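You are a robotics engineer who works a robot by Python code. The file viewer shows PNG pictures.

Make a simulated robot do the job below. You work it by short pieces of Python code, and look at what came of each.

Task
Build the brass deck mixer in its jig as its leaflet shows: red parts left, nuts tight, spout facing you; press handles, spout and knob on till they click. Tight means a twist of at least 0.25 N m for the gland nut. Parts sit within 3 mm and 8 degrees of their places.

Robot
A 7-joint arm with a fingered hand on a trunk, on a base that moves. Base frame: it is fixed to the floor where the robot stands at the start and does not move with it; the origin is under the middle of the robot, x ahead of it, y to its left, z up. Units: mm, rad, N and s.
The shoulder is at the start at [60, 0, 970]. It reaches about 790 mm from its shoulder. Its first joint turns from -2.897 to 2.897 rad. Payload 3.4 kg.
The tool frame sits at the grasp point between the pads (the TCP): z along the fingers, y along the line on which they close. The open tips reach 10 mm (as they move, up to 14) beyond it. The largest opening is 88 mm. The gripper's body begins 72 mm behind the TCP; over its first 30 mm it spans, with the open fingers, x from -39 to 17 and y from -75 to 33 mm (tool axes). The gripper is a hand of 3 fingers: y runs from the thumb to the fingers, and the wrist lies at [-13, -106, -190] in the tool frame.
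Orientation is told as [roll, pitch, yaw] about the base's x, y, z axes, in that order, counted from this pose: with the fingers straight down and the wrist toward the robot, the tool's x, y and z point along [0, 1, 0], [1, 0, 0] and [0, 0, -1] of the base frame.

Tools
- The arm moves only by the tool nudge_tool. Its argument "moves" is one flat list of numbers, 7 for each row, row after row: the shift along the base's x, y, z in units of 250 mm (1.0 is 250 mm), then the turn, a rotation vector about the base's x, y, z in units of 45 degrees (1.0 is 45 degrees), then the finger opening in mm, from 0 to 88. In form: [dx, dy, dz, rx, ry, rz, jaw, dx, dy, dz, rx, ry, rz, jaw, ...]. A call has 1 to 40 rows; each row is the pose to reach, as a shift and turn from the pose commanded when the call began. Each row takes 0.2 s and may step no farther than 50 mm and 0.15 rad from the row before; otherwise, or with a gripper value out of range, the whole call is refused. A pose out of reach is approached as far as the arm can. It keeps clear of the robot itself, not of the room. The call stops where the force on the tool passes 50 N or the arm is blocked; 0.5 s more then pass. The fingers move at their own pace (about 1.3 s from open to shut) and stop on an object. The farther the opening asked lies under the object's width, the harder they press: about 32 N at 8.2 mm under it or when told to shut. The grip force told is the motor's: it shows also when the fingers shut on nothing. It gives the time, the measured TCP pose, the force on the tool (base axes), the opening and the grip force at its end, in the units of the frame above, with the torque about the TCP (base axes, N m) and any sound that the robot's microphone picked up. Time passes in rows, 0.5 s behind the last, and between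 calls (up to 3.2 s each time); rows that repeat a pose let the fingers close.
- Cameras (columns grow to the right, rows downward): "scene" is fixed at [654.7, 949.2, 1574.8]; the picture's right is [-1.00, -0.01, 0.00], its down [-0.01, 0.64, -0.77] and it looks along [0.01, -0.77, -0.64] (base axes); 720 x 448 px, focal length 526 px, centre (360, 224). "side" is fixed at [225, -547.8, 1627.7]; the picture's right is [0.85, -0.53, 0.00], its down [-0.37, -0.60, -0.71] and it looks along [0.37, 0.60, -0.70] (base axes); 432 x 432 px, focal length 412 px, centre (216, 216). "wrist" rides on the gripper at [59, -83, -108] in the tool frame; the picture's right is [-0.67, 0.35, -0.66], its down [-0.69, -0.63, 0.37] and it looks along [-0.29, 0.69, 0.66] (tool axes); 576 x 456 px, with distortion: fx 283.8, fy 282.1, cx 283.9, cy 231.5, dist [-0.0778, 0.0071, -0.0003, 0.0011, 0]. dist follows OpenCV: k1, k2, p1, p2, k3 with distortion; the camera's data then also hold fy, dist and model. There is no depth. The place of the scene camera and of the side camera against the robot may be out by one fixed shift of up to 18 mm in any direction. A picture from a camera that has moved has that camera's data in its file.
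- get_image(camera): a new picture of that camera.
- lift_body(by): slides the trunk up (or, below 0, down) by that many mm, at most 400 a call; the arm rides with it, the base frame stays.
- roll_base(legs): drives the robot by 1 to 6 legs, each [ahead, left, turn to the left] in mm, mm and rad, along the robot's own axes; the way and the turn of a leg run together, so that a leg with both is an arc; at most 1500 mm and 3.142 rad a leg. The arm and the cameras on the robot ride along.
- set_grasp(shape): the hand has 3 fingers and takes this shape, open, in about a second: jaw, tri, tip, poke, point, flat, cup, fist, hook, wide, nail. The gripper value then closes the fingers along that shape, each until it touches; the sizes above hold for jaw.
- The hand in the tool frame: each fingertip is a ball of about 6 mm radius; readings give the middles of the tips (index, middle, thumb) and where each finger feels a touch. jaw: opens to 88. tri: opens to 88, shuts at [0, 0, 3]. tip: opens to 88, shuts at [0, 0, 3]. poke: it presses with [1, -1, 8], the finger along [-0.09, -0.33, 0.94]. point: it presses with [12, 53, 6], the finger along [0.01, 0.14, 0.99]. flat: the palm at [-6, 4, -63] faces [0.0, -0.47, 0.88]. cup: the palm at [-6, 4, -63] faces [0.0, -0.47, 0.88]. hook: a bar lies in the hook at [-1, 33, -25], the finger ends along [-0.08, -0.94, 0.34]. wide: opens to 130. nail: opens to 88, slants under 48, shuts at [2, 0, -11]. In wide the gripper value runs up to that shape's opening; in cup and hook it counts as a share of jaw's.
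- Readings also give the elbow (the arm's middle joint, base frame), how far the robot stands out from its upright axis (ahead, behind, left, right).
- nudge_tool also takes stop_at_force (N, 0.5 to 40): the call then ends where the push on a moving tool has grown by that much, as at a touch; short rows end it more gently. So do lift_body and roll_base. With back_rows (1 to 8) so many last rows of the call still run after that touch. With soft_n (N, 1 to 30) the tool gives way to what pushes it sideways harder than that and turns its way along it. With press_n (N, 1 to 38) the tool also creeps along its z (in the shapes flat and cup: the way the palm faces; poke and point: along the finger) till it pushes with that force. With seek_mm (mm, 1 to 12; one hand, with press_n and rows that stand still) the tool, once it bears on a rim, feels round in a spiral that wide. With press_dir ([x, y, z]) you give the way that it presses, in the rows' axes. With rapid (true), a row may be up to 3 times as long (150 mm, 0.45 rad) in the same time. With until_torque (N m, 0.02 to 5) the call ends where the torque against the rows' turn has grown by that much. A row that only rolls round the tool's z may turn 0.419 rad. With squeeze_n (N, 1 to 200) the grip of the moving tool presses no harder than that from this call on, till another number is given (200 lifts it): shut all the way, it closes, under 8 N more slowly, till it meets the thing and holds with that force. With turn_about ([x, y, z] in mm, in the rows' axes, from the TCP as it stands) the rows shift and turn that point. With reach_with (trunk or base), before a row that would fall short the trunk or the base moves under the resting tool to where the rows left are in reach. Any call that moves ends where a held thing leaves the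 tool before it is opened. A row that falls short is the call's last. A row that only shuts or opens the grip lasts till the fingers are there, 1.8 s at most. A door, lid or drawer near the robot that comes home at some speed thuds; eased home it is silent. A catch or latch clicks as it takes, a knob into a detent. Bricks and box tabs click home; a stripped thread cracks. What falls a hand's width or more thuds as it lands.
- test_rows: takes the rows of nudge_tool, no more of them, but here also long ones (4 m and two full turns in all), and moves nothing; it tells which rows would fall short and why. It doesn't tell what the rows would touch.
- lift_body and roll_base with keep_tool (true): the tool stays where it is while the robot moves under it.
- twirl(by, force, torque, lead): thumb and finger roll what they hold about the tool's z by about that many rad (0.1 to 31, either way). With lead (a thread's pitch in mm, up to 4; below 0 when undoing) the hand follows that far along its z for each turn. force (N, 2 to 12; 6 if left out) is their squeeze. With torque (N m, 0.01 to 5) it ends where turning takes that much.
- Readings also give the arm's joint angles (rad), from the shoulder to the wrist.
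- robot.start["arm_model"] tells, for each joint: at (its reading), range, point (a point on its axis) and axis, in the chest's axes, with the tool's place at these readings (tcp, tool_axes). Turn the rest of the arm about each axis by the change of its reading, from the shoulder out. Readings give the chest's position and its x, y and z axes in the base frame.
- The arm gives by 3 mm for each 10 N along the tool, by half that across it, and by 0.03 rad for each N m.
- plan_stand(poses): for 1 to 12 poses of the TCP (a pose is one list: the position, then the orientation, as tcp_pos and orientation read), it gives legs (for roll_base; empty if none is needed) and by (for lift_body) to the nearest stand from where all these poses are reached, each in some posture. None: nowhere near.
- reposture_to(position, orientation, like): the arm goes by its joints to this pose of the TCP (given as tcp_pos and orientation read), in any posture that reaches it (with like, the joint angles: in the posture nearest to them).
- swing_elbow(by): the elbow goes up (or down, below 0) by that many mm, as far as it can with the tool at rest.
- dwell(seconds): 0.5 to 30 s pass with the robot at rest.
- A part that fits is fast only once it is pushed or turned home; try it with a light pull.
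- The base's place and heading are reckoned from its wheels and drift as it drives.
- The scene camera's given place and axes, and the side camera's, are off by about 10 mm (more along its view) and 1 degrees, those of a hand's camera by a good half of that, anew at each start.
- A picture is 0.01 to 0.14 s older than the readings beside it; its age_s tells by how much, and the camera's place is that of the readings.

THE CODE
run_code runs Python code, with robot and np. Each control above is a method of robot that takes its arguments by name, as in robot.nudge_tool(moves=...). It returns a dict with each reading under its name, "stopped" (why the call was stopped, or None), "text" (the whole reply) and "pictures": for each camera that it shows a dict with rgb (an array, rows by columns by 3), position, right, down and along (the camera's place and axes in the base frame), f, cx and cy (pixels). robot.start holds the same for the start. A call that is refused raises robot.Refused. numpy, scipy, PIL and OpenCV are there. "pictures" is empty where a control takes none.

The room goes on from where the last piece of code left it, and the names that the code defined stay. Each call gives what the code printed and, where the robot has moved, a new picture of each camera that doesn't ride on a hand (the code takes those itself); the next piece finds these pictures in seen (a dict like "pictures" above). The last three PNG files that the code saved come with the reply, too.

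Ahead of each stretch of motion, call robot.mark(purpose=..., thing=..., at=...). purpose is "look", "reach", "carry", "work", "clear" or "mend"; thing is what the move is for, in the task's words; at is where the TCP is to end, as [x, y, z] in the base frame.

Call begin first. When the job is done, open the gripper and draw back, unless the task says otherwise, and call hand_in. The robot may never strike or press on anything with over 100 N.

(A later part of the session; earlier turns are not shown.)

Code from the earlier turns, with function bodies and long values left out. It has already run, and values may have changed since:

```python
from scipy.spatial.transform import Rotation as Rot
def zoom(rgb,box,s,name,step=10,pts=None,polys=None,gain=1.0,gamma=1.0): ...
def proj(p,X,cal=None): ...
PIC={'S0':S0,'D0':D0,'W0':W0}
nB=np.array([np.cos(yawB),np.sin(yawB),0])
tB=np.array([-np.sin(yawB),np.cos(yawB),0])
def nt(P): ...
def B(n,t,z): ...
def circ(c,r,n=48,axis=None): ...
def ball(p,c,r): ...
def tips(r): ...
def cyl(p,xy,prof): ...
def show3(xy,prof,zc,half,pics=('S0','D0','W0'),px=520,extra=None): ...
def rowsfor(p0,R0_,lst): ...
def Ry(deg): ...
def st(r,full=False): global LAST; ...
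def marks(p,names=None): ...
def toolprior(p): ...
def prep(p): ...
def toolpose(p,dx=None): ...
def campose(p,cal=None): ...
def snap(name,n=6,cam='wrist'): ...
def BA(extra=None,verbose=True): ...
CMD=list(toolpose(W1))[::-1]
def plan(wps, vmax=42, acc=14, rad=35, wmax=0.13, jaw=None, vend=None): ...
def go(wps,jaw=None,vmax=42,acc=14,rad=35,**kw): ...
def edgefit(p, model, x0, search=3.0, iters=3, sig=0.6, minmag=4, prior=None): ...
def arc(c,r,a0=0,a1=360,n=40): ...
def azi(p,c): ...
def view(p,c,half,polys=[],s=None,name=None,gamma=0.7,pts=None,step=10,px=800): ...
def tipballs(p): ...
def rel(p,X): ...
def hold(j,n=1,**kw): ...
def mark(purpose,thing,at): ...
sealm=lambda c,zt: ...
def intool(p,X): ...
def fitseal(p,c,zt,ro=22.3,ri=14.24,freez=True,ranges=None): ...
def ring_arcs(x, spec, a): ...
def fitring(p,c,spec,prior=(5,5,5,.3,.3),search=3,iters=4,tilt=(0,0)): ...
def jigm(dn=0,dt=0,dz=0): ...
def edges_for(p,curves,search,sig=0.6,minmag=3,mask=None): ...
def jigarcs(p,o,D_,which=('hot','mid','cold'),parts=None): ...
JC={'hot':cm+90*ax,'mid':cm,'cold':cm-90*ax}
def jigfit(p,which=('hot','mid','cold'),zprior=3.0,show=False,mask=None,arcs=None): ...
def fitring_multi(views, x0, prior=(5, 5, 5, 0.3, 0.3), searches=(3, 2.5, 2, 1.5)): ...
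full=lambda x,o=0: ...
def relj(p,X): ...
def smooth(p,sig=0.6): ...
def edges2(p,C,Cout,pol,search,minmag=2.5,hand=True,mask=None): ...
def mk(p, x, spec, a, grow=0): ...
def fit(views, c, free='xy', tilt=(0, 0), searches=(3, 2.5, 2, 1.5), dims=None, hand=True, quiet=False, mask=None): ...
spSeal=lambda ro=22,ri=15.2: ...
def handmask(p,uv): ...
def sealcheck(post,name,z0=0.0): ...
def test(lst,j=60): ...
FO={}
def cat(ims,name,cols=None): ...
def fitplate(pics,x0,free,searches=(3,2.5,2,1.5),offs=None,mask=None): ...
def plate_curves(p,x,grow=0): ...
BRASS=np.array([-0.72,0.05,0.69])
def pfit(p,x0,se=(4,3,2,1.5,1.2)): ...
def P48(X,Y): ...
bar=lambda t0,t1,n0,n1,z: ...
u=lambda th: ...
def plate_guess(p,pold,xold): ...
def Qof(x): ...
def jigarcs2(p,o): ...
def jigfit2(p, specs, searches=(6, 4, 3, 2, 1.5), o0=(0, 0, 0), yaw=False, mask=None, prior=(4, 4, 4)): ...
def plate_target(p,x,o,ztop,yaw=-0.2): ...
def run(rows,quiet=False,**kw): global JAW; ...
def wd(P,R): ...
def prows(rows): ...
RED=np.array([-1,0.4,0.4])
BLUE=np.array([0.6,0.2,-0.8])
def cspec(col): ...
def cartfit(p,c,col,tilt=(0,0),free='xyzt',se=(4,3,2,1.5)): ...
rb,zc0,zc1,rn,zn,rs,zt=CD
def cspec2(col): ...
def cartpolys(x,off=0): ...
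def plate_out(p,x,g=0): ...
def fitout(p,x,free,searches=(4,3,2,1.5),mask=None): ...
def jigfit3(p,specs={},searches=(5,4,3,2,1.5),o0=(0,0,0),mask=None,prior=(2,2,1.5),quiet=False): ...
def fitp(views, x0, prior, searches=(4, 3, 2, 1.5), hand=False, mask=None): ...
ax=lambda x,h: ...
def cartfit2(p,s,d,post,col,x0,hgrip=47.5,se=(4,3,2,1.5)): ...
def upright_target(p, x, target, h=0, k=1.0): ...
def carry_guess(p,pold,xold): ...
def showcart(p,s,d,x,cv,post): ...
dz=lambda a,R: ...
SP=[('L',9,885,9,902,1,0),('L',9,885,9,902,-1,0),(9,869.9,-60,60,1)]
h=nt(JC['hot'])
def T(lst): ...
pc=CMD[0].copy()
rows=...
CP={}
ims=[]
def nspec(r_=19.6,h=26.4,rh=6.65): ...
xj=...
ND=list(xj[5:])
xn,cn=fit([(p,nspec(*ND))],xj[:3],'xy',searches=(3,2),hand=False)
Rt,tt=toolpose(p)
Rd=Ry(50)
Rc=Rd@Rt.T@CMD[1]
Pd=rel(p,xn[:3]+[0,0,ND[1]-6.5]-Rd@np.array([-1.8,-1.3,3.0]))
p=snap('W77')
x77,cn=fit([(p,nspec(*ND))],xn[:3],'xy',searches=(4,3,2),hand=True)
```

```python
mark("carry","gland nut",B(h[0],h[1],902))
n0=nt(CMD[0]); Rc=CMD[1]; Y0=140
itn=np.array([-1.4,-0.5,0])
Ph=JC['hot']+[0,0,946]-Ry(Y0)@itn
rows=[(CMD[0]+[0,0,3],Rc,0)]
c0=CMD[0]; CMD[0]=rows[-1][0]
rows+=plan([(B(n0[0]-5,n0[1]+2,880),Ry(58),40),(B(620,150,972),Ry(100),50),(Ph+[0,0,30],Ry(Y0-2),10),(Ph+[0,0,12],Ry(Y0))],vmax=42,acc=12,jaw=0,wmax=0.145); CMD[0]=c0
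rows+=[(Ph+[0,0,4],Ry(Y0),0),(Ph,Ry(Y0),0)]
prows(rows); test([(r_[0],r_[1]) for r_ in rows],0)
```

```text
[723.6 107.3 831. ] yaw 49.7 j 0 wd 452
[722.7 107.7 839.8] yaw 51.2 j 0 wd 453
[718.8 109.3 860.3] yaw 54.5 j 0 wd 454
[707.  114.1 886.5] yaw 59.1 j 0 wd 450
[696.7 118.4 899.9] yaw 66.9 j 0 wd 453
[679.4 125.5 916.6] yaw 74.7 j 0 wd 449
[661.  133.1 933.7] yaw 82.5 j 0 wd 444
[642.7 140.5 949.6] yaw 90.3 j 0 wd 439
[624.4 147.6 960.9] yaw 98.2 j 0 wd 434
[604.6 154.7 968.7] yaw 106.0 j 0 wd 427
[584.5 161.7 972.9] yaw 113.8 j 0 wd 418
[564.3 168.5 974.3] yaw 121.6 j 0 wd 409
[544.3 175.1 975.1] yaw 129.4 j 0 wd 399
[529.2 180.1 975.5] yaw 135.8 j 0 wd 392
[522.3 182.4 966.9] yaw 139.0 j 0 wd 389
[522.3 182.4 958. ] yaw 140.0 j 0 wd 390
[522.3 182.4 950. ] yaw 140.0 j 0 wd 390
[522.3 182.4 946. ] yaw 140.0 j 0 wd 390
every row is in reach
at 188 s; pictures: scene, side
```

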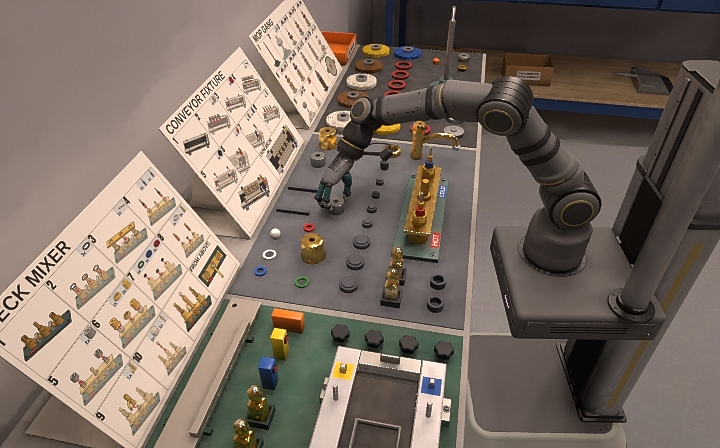

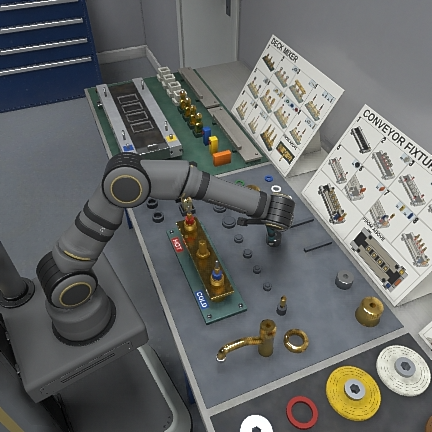

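```python
r=run(rows)
p=snap('W78'); s=snap('S9',8,'scene'); d=snap('D9',8,'side')
zoom(p['rgb'],(100,150,450,456),4,'w.png',step=0,gamma=0.7)
```

```text
t=192.0 pos=[545.4  89.  944.5] nt=[521.3 183.5] ori=[  0.3  -0.5 140.5] F=[0.6, 0.4, -0.7] T=[0.01, -0.01, 0.01] gap=33.1 ff=10.0 tips [[5.8, 21.3, 3.0], [-8.9, 21.7, 3.1], [-0.1, -25.0, 3.0]] | touch: [[4.8, 17.9, 2.7], [-7.6, 17.2, 3.6], [-0.7, -21.0, 2.8]] ; joints allow a turn about the tool's z of: [2.443, -0.524] | stopped: None
   cmd nt [522.31 182.42 946.  ] err [-0.84  1.22 -1.5 ] rows 18 q [-0.106, 0.185, -0.255, 1.588, 0.475, 1.873, -2.402] chest z 909.7
at 192 s; pictures: scene, side, w.png
```

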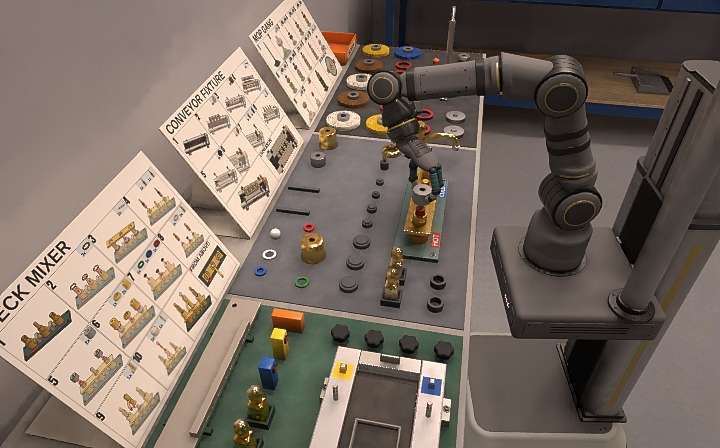

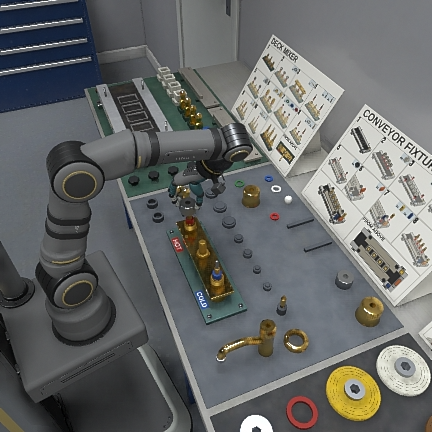

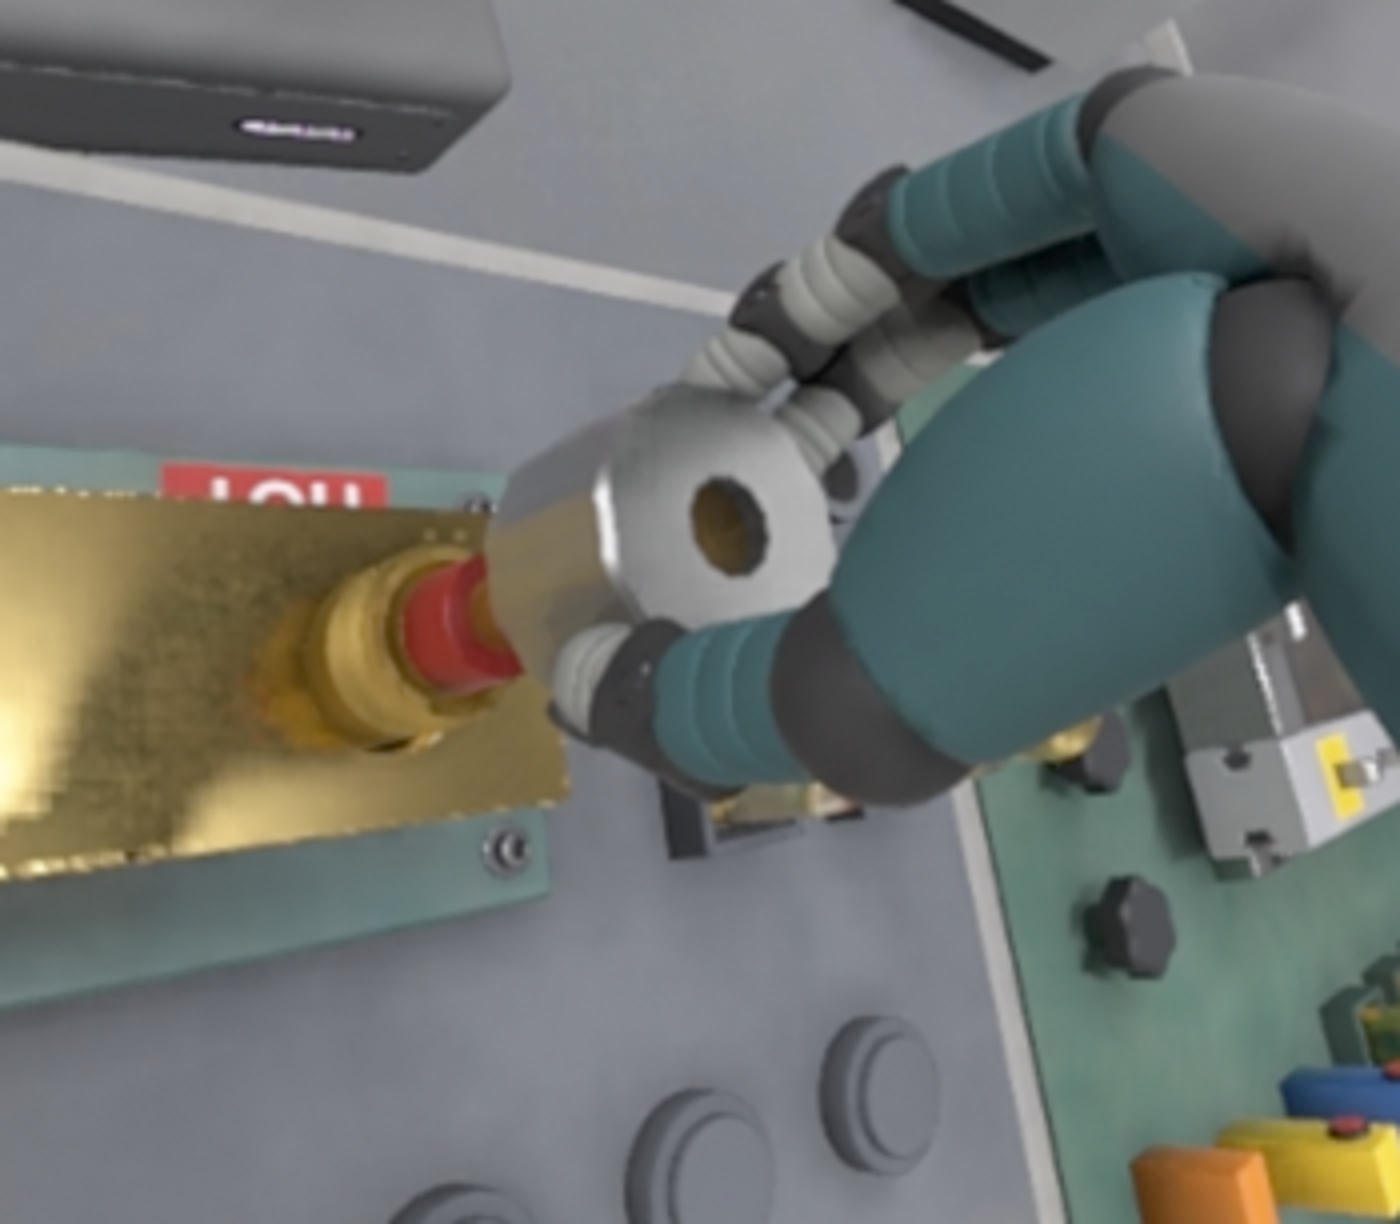

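```python
p=PIC['W78']
o,cvj=jigfit3(p,{'hot':[(14.7,869,-60,60,1)]})
rb=9.9
xc,cvc=fit([(p,[(rb,zc0+0.3,-70,70,RED),('L',rb,zc0+2,rb,zc1-2,1,RED),('L',rb,zc0+2,rb,zc1-2,-1,RED),(rn,zc1,-60,60,-RED)])],p['post']['hot']+[0,0,858.6],'xy',searches=(4,3,2,1.5),hand=False)
print('cart rel post',nt(xc[:3]-p['post']['hot']))
Rt,tt=toolpose(p)
def nutfit(p,x0,se=(4,3,2,1.5),grip=(-1.4,-1.2,-4.3),w=(0.3,0.3,1.0),extra=[]):
    r_,hh,rh=ND
    sp=[(r_-0.2,hh-0.6,-50,30,-1),(r_,0.3,-70,30,0),(rh,hh,0,360,1),('L',r_,3,r_,hh-3,-1,0)]+extra
    pri=lambda x:np.concatenate([(intool(p,ax(x,hh))-grip)*np.array(w),x[3:5]*8])
    return fitp([(p,sp)],x0,pri,searches=se,hand=True)
x78,cn=nutfit(p,np.array(list(tt+Rt@[-1.4,-0.8,21.7])+[0,0]))
print('nut foot rel post',nt(x78[:3]-p['post']['hot']),'top',nt(ax(x78,ND[1])-p['post']['hot']),'top in tool',intool(p,ax(x78,ND[1])))
zoom(p['rgb'],(140,220,340,380),7,'w.png',step=0,gamma=0.7,polys=[proj(p,C) for C in cn[0]+cvc[0]+cvj])
def nutpolys(x,off):
    Q=Rot.from_rotvec([x[3],x[4],0]).as_matrix()
    return [x[:3]+off+circ(np.array([0,0,z]),r_)@Q.T for z,r_ in ((0,ND[0]),(ND[1],ND[0]),(ND[1],ND[2]))]
cat([view(q,x78[:3],55,px=750,step=0,polys=nutpolys(x78,FO['hot',q['cam']]-o[:3])) for q in (s,d)],'a.png')
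```

```text
jig offset nt [ 0.13 -0.33  1.03] yaw -0.05 res 0.13 n 55 tool rel. jig [520.84 184.26 943.33] cmd [522.31 182.42 946.  ]
fit nt [523.86 180.63 859.63]  in tool [ 0.32 -4.96 84.7 ]  res 0.14 n 71
cart rel post [  0.05  -2.22 858.6 ]
fitp nt [522.76 183.8  924.13] tilt(nt) [-0.05 -1.04] in tool [-1.13 -1.63 20.21] res 0.12 n 152 prior [ 0.23 -0.16 -1.39  0.14 -0.03]
nut foot rel post [ -1.04   0.95 923.1 ] top [ -1.06   0.48 949.01] top in tool [-0.63 -1.72 -5.69]
at 192 s; pictures: w.png, a.png
```

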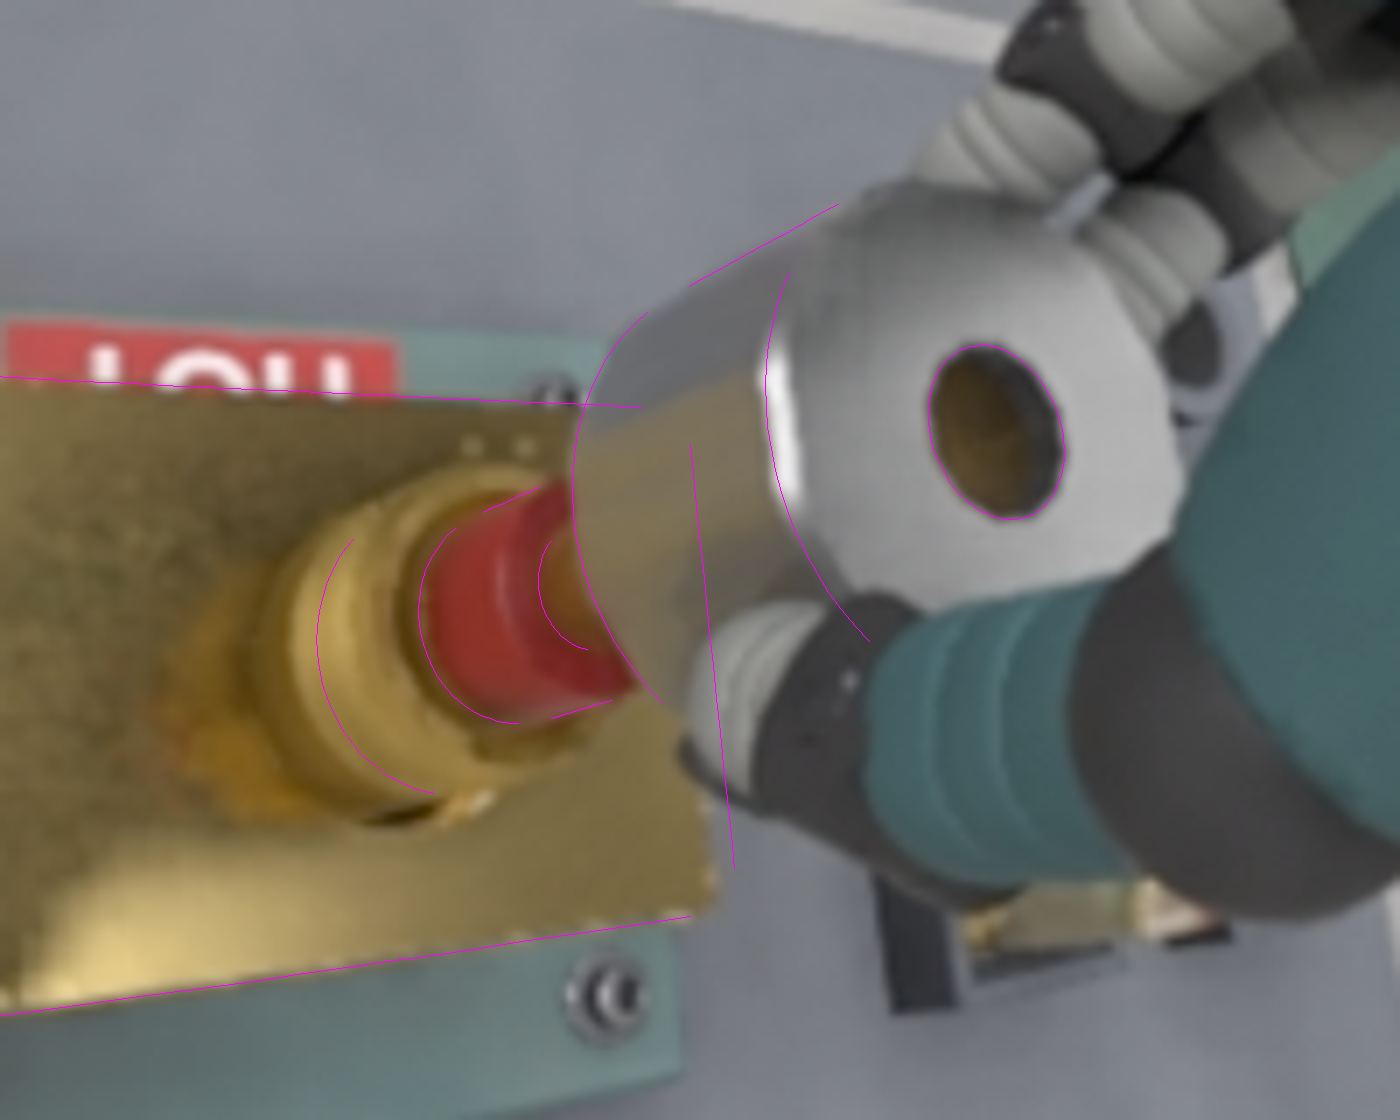

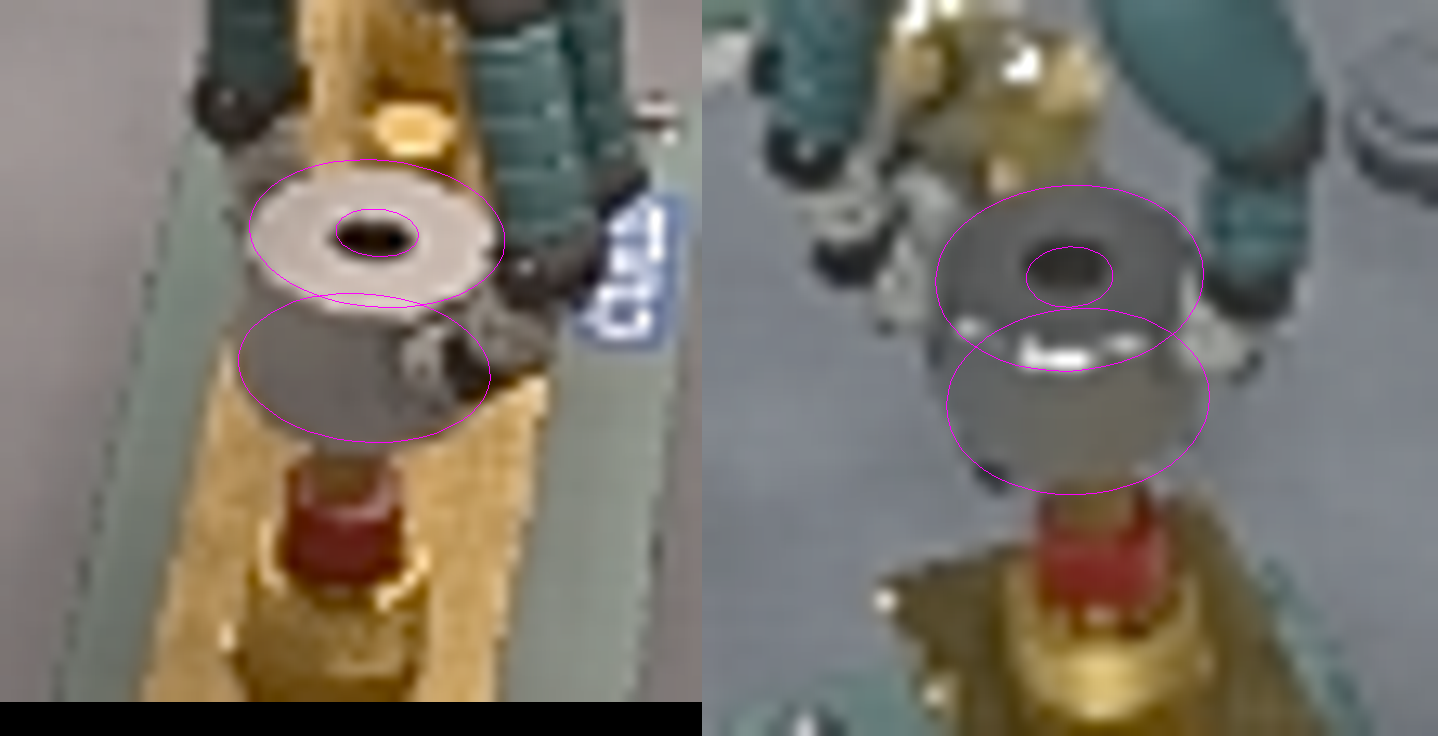

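```python
Pd=CMD[0]+B(0.9,-2.4,0); Rd=Rot.from_rotvec([-0.7*x78[3],-0.7*x78[4],0]).as_matrix()@CMD[1]
rows=[(Pd-[0,0,z],Rd,0) for z in (1.5,5,10,15,20,25,29,33,37,41,45,48)]
r=run(rows,stop_at_force=4); CMD[1]=Rd
p=snap('W79'); s=snap('S10',8,'scene'); d=snap('D10',8,'side')
zoom(p['rgb'],(140,190,360,380),6,'w.png',step=0,gamma=0.7)
```

```text
t=194.9 pos=[545.9  85.1 904.7] nt=[522.4 179.7] ori=[  0.5   0.  140.5] F=[-1.4, 2.0, -0.2] T=[0.01, 0.02, -0.04] gap=32.9 ff=9.9 tips [[6.5, 21.5, 3.4], [-9.9, 21.5, 4.0], [1.4, -23.9, 1.6]] | touch: [[4.2, 18.6, 3.6], [-8.6, 19.1, 4.0], [-0.2, -20.1, 2.2]] ; joints allow a turn about the tool's z of: [2.443, -0.873] ; stopped in row 12: the force on the tool changed by as much as was asked; the commanded pose now lies on the row's line, as far along as the tool got | stopped: stopped in row 12: the force on the tool changed by as much as was asked; the commanded pose now lies on the row's line, as far along as the tool got
   cmd nt [522.45 179.72 904.7 ] err [0. 0. 0.] rows 12 q [-0.096, 0.215, -0.251, 1.677, 0.457, 1.766, -2.461] chest z 909.7
at 195 s; pictures: scene, side, w.png
```

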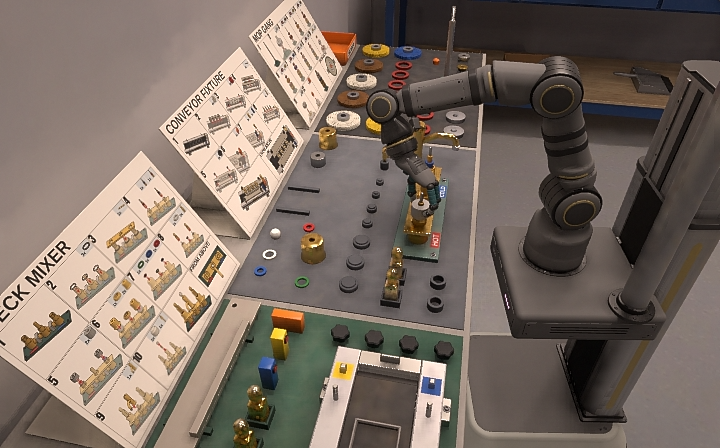

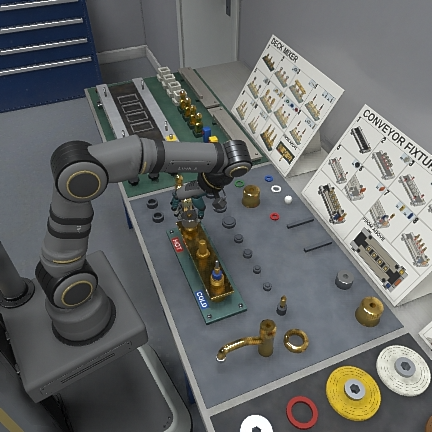

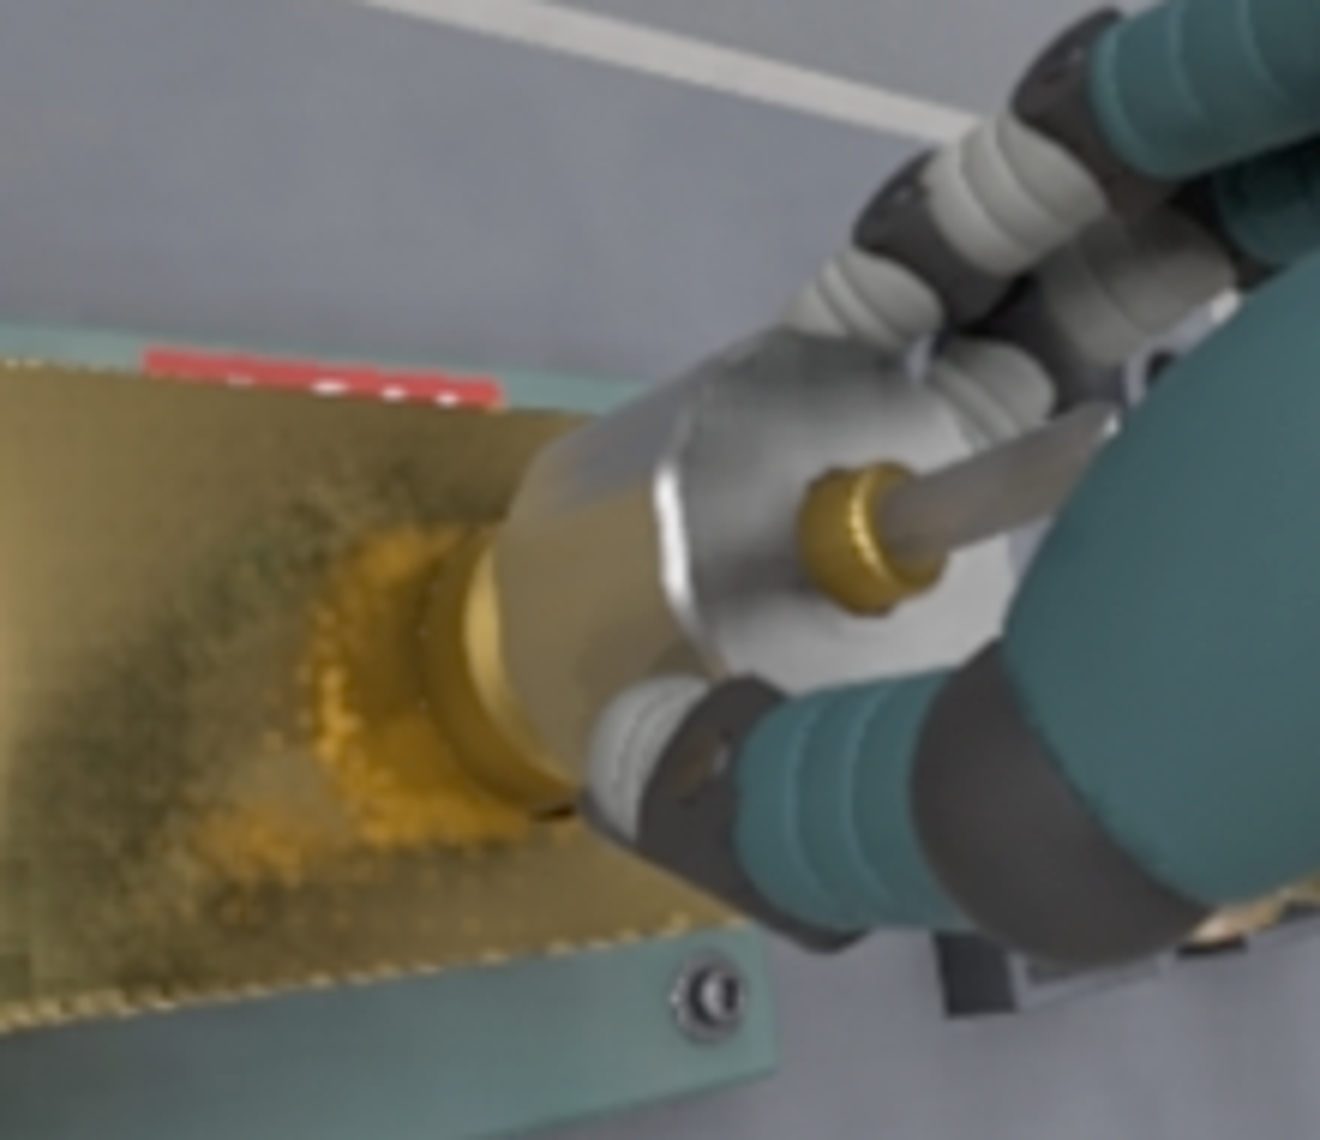

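```python
p=PIC['W79']
o,cvj=jigfit3(p,{})
Rt,tt=toolpose(p)
def nutfit(p,x0,se=(4,3,2,1.5),grip=(-1.4,-1.2,-4.8),w=(0.3,0.3,1.0),hole=(-100,100),views=[]):
    r_,hh,rh=ND
    sp=[(r_-0.2,hh-0.6,-50,30,-1),(r_,0.3,-70,30,0),(rh,hh,hole[0],hole[1],0),('L',r_,3,r_,hh-3,-1,0)]
    pri=lambda x:np.concatenate([(intool(p,ax(x,hh))-grip)*np.array(w),x[3:5]*8])
    return fitp([(p,sp)]+views,x0,pri,searches=se,hand=True)
x79,cn=nutfit(p,np.array(list(tt+Rt@[-1.2,-1.4,20.7])+[0,0]))
print('nut foot rel post',nt(x79[:3]-p['post']['hot']),'top',nt(ax(x79,ND[1])-p['post']['hot']),'top in tool',intool(p,ax(x79,ND[1])))
xs,cs=fit([(p,[(rs,zn,-60,60,-BRASS),('L',rs,zn+4,rs,zt-4,1,0),('L',rs,zn+4,rs,zt-4,-1,0),(rn,zn-1,100,140,BRASS),(rn,zn-1,-140,-100,BRASS)])],p['post']['hot']+[0,0,858.6],'xy',searches=(5,4,3,2,1.5),hand=False)
print('stem rel post',nt(xs[:3]-p['post']['hot']))
zoom(p['rgb'],(140,220,340,380),7,'w.png',step=0,gamma=0.7,polys=[proj(p,C) for C in cn[0]+cs[0]+cvj+[circ(p['post']['hot']+[0,0,861.3],15.7),circ(p['post']['hot']+[0,0,868],14.7)]])
cat([view(q,x79[:3],45,px=750,step=0,polys=nutpolys(x79,FO['hot',q['cam']]-o[:3])+[circ(JC['hot']+FO['hot',q['cam']]+[0,0,861.3],15.2)]) for q in (s,d)],'a.png')
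```

```text
jig offset nt [ 0.43 -0.    0.7 ] yaw -0.05 res 0.14 n 45 tool rel. jig [522.57 180.53 903.1 ] cmd [522.45 179.72 904.7 ]
fitp nt [524.21 181.06 882.71] tilt(nt) [-0.48 -0.49] in tool [-1.37 -0.61 21.08] res 0.23 n 110 prior [ 0.17  0.19 -0.03  0.06 -0.08]
nut foot rel post [  0.11  -2.11 882.01] top [ -0.11  -2.33 907.93] top in tool [-0.84 -0.57 -4.83]
fit nt [524.08 180.83 859.3 ]  in tool [-1.3  -0.66 44.49]  res 0.13 n 78
stem rel post [ -0.03  -2.34 858.6 ]
at 195 s; pictures: w.png, a.png
```

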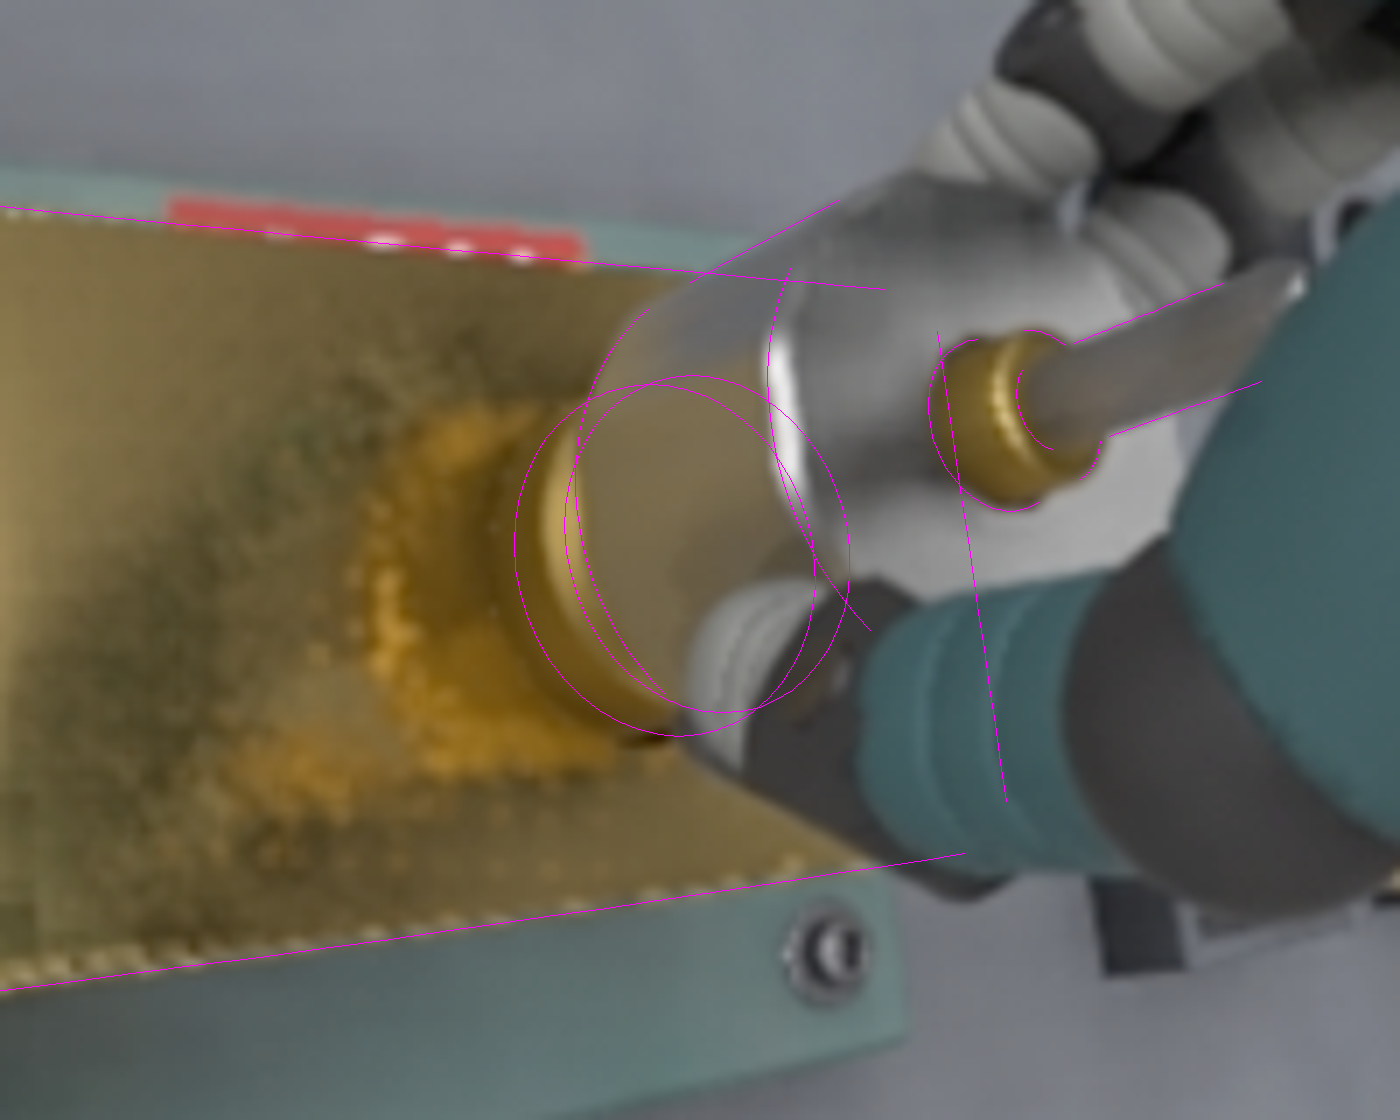

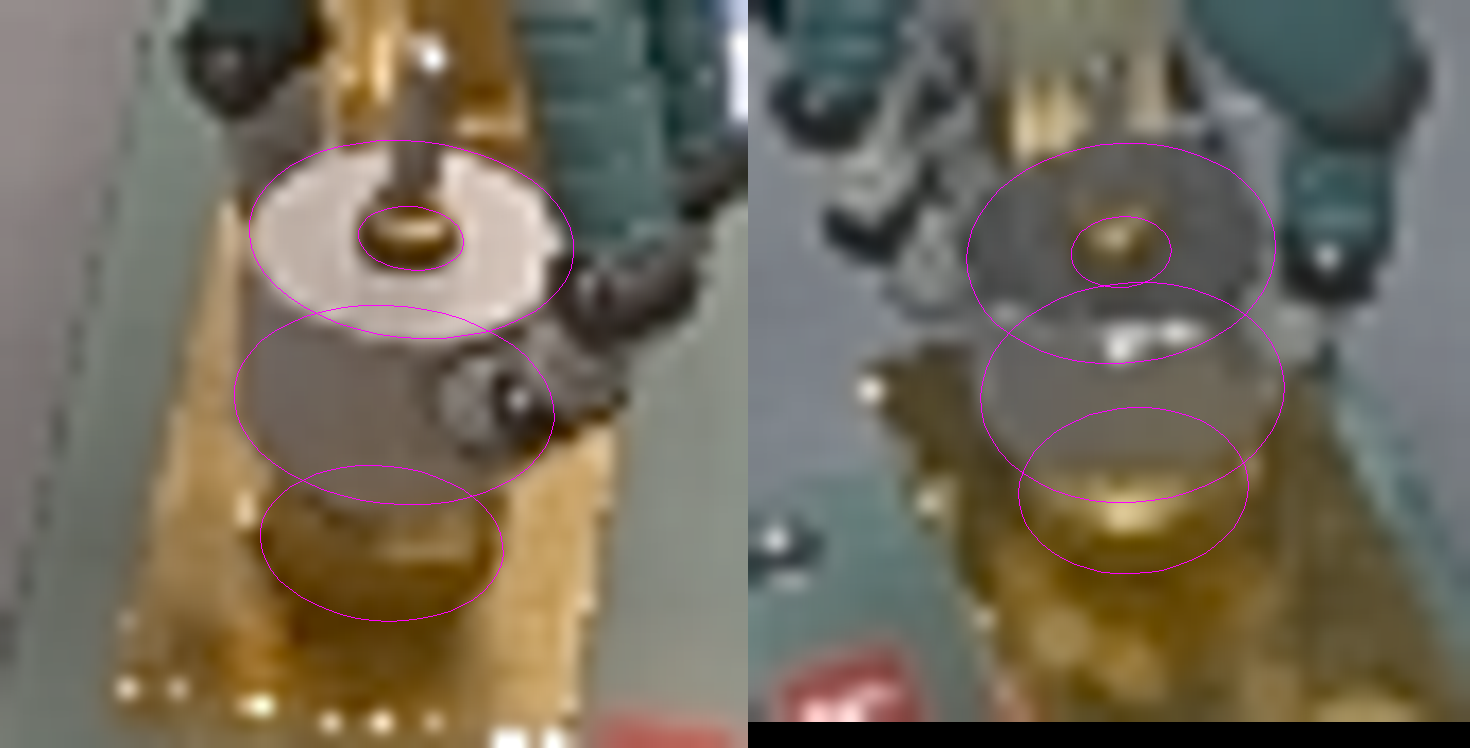

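```python
mark("work","gland nut (screw on, HOT post)",B(h[0],h[1],894))
def yawof(R): return np.degrees(np.arctan2(R[:,1]@tB,R[:,1]@nB))
def stroke_rows(P0,R0_,axis,ang,j,step=0.25,acc=0.1,dz=0,shift=np.zeros(3)):
    # turn by ang (rad, + = anticlockwise from above) about the vertical through axis
    L=abs(ang); sg=np.linspace(0,L,400); v=np.minimum(step,np.sqrt(2*acc*np.minimum(sg,L-sg))+0.02)
    tt=np.concatenate([[0],np.cumsum(np.diff(sg)/((v[1:]+v[:-1])/2))]); N=max(1,int(np.ceil(tt[-1])))
    out=[]
    for a in np.interp(np.arange(1,N+1)*tt[-1]/N,tt,sg):
        Q=Rot.from_euler('z',np.sign(ang)*a).as_matrix(); P=axis+Q@(P0-axis); P[2]=P0[2]+dz*a/L
        out.append((P+shift*a/L,Q@R0_,j))
    return out
# make the tool exactly upright in my book-keeping
print(np.degrees(Rot.from_matrix(CMD[1]@Ry(140).T).as_rotvec()))
P0=CMD[0]+B(-0.4,0.4,0); axis=P0+CMD[1]@np.array([-1.1,-0.6,0])
rows=[(P0,CMD[1],0)]*2+stroke_rows(P0,CMD[1],axis,-np.radians(115),0,step=0.22)
print(len(rows))
try: r=run(rows,press_n=4,until_torque=0.15)
except robot.Refused as e: print('refused',e)
p=snap('W80')
zoom(p['rgb'],(140,190,360,380),6,'w.png',step=0,gamma=0.7)
```

```text
[-0.71  0.16  0.  ]
13
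t=198.1 pos=[547.7  88.1 903. ] nt=[523.7 183. ] ori=[ 0.6 -0.2 25.4] F=[-0.3, 2.7, 0.8] T=[0.0, -0.01, 0.02] gap=33.4 ff=10.0 tips [[6.5, 21.5, 3.4], [-9.4, 21.8, 2.8], [2.2, -24.0, 2.4]] | touch: [[4.4, 18.9, 2.5], [-8.2, 17.8, 3.3], [0.7, -19.8, 2.7]] ; joints allow a turn about the tool's z of: [0.349, -2.793] | stopped: None
   cmd nt [523.69 182.99 903.  ] err [0. 0. 0.] rows 13 q [0.176, -0.489, 0.075, 2.374, 0.421, 0.682, -0.609] chest z 909.7
at 198 s; pictures: scene, side, w.png
```

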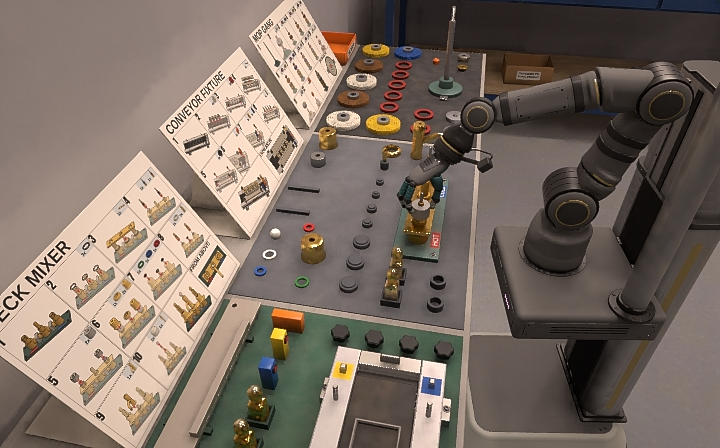

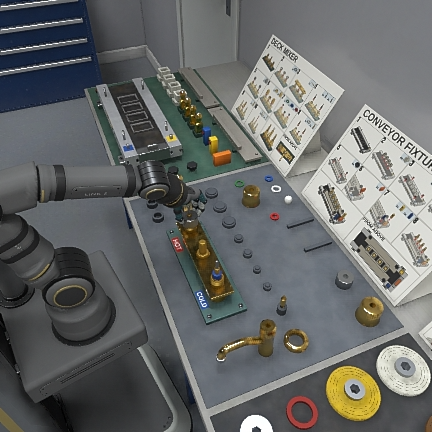

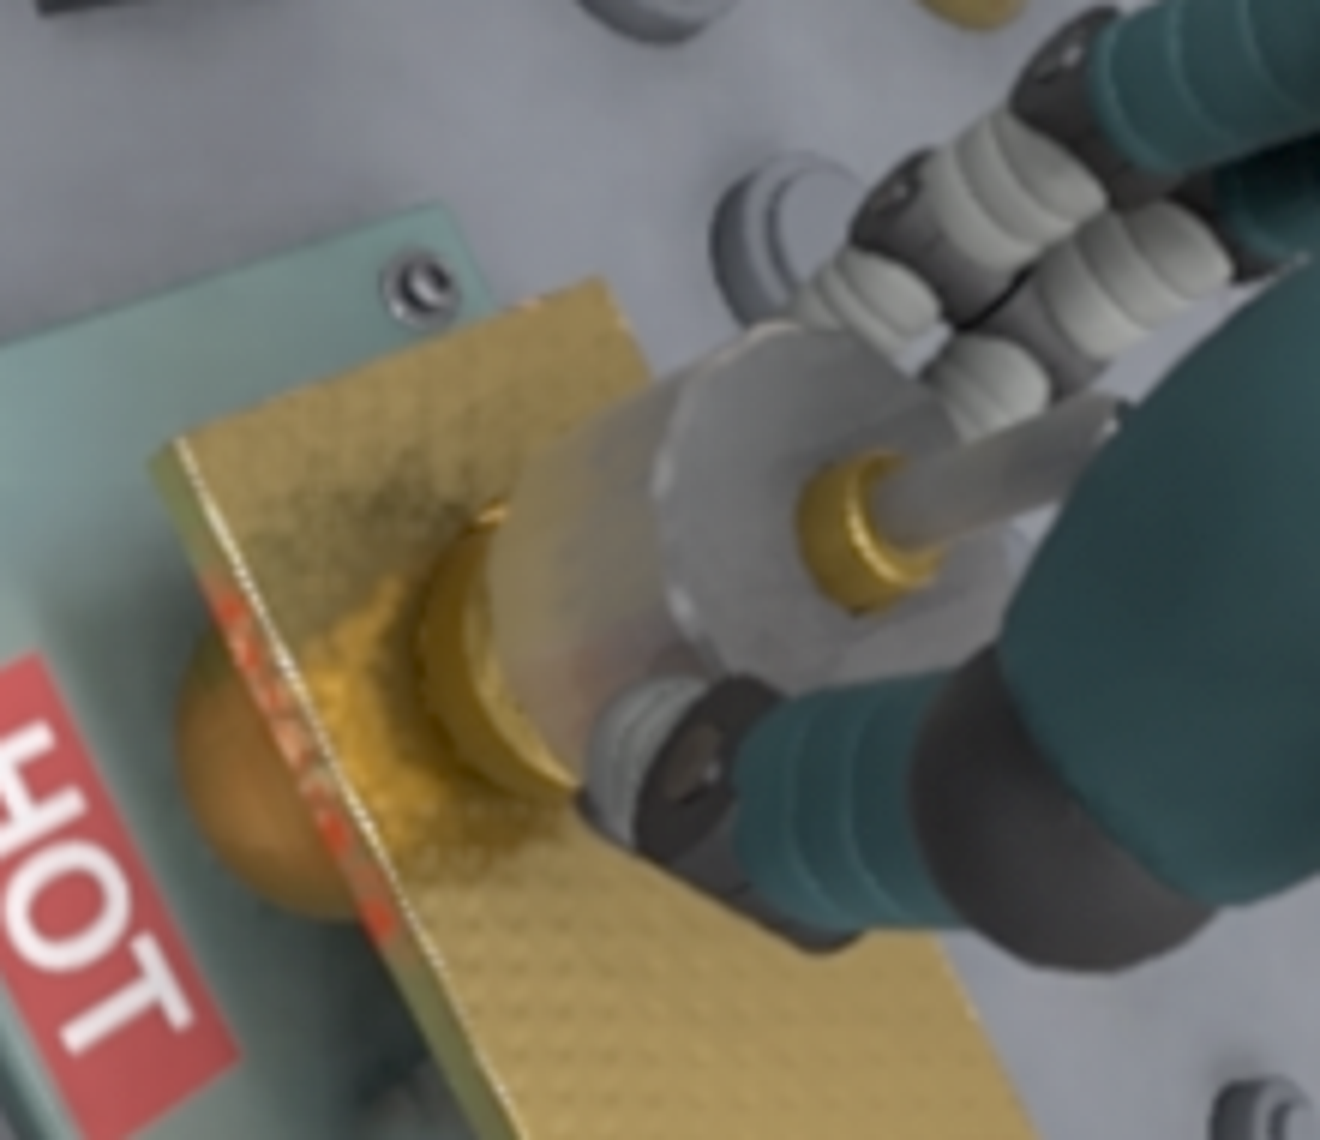

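```python
def nuth(p,post,z0,zc=858.6,show=None,c0=None):
    Rt,tt=toolpose(p); r_,hh,rh=ND
    c=np.array([*(tt+Rt@np.array([-1.1,-0.6,0]))[:2],zc]) if c0 is None else c0
    xs,cs=fit([(p,[(rs,zn,-60,60,-BRASS),('L',rs,zn+4,rs,zt-6,1,0),('L',rs,zn+4,rs,zt-6,-1,0),(rn,zn-1,100,140,BRASS),(rn,zn-1,-140,-100,BRASS)])],c,'xy',searches=(6,4,3,2,1.5),hand=False,quiet=True)
    xz,cn=fit([(p,[(r_-0.2,hh-0.6,-50,30,0),(r_,0.3,-60,20,0),(rh,hh,-70,70,BRASS)])],np.array([xs[0],xs[1],z0]),'z',searches=(4,3,2,1.5),hand=True,quiet=True)
    print('   nut foot z %.2f  axis in tool'%xz[2],intool(p,ax(xz,hh)),'stem nt',nt(xs[:3])[:2])
    if show: zoom(p['rgb'],(160,220,340,350),7,show,step=0,gamma=0.7,polys=[proj(p,C) for C in cn[0]+cs[0]])
    return xz
xa=nuth(PIC['W79'],'hot',882,show='a.png'); xb_=nuth(PIC['W80'],'hot',882,show='w.png')
```

```text
nut foot z 882.21  axis in tool [-1.28 -0.07 -4.33] stem nt [523.89 181.49]
   nut foot z 882.08  axis in tool [ 0.  -0.3 -5.2] stem nt [523.12 183.04]
at 198 s; pictures: a.png, w.png
```

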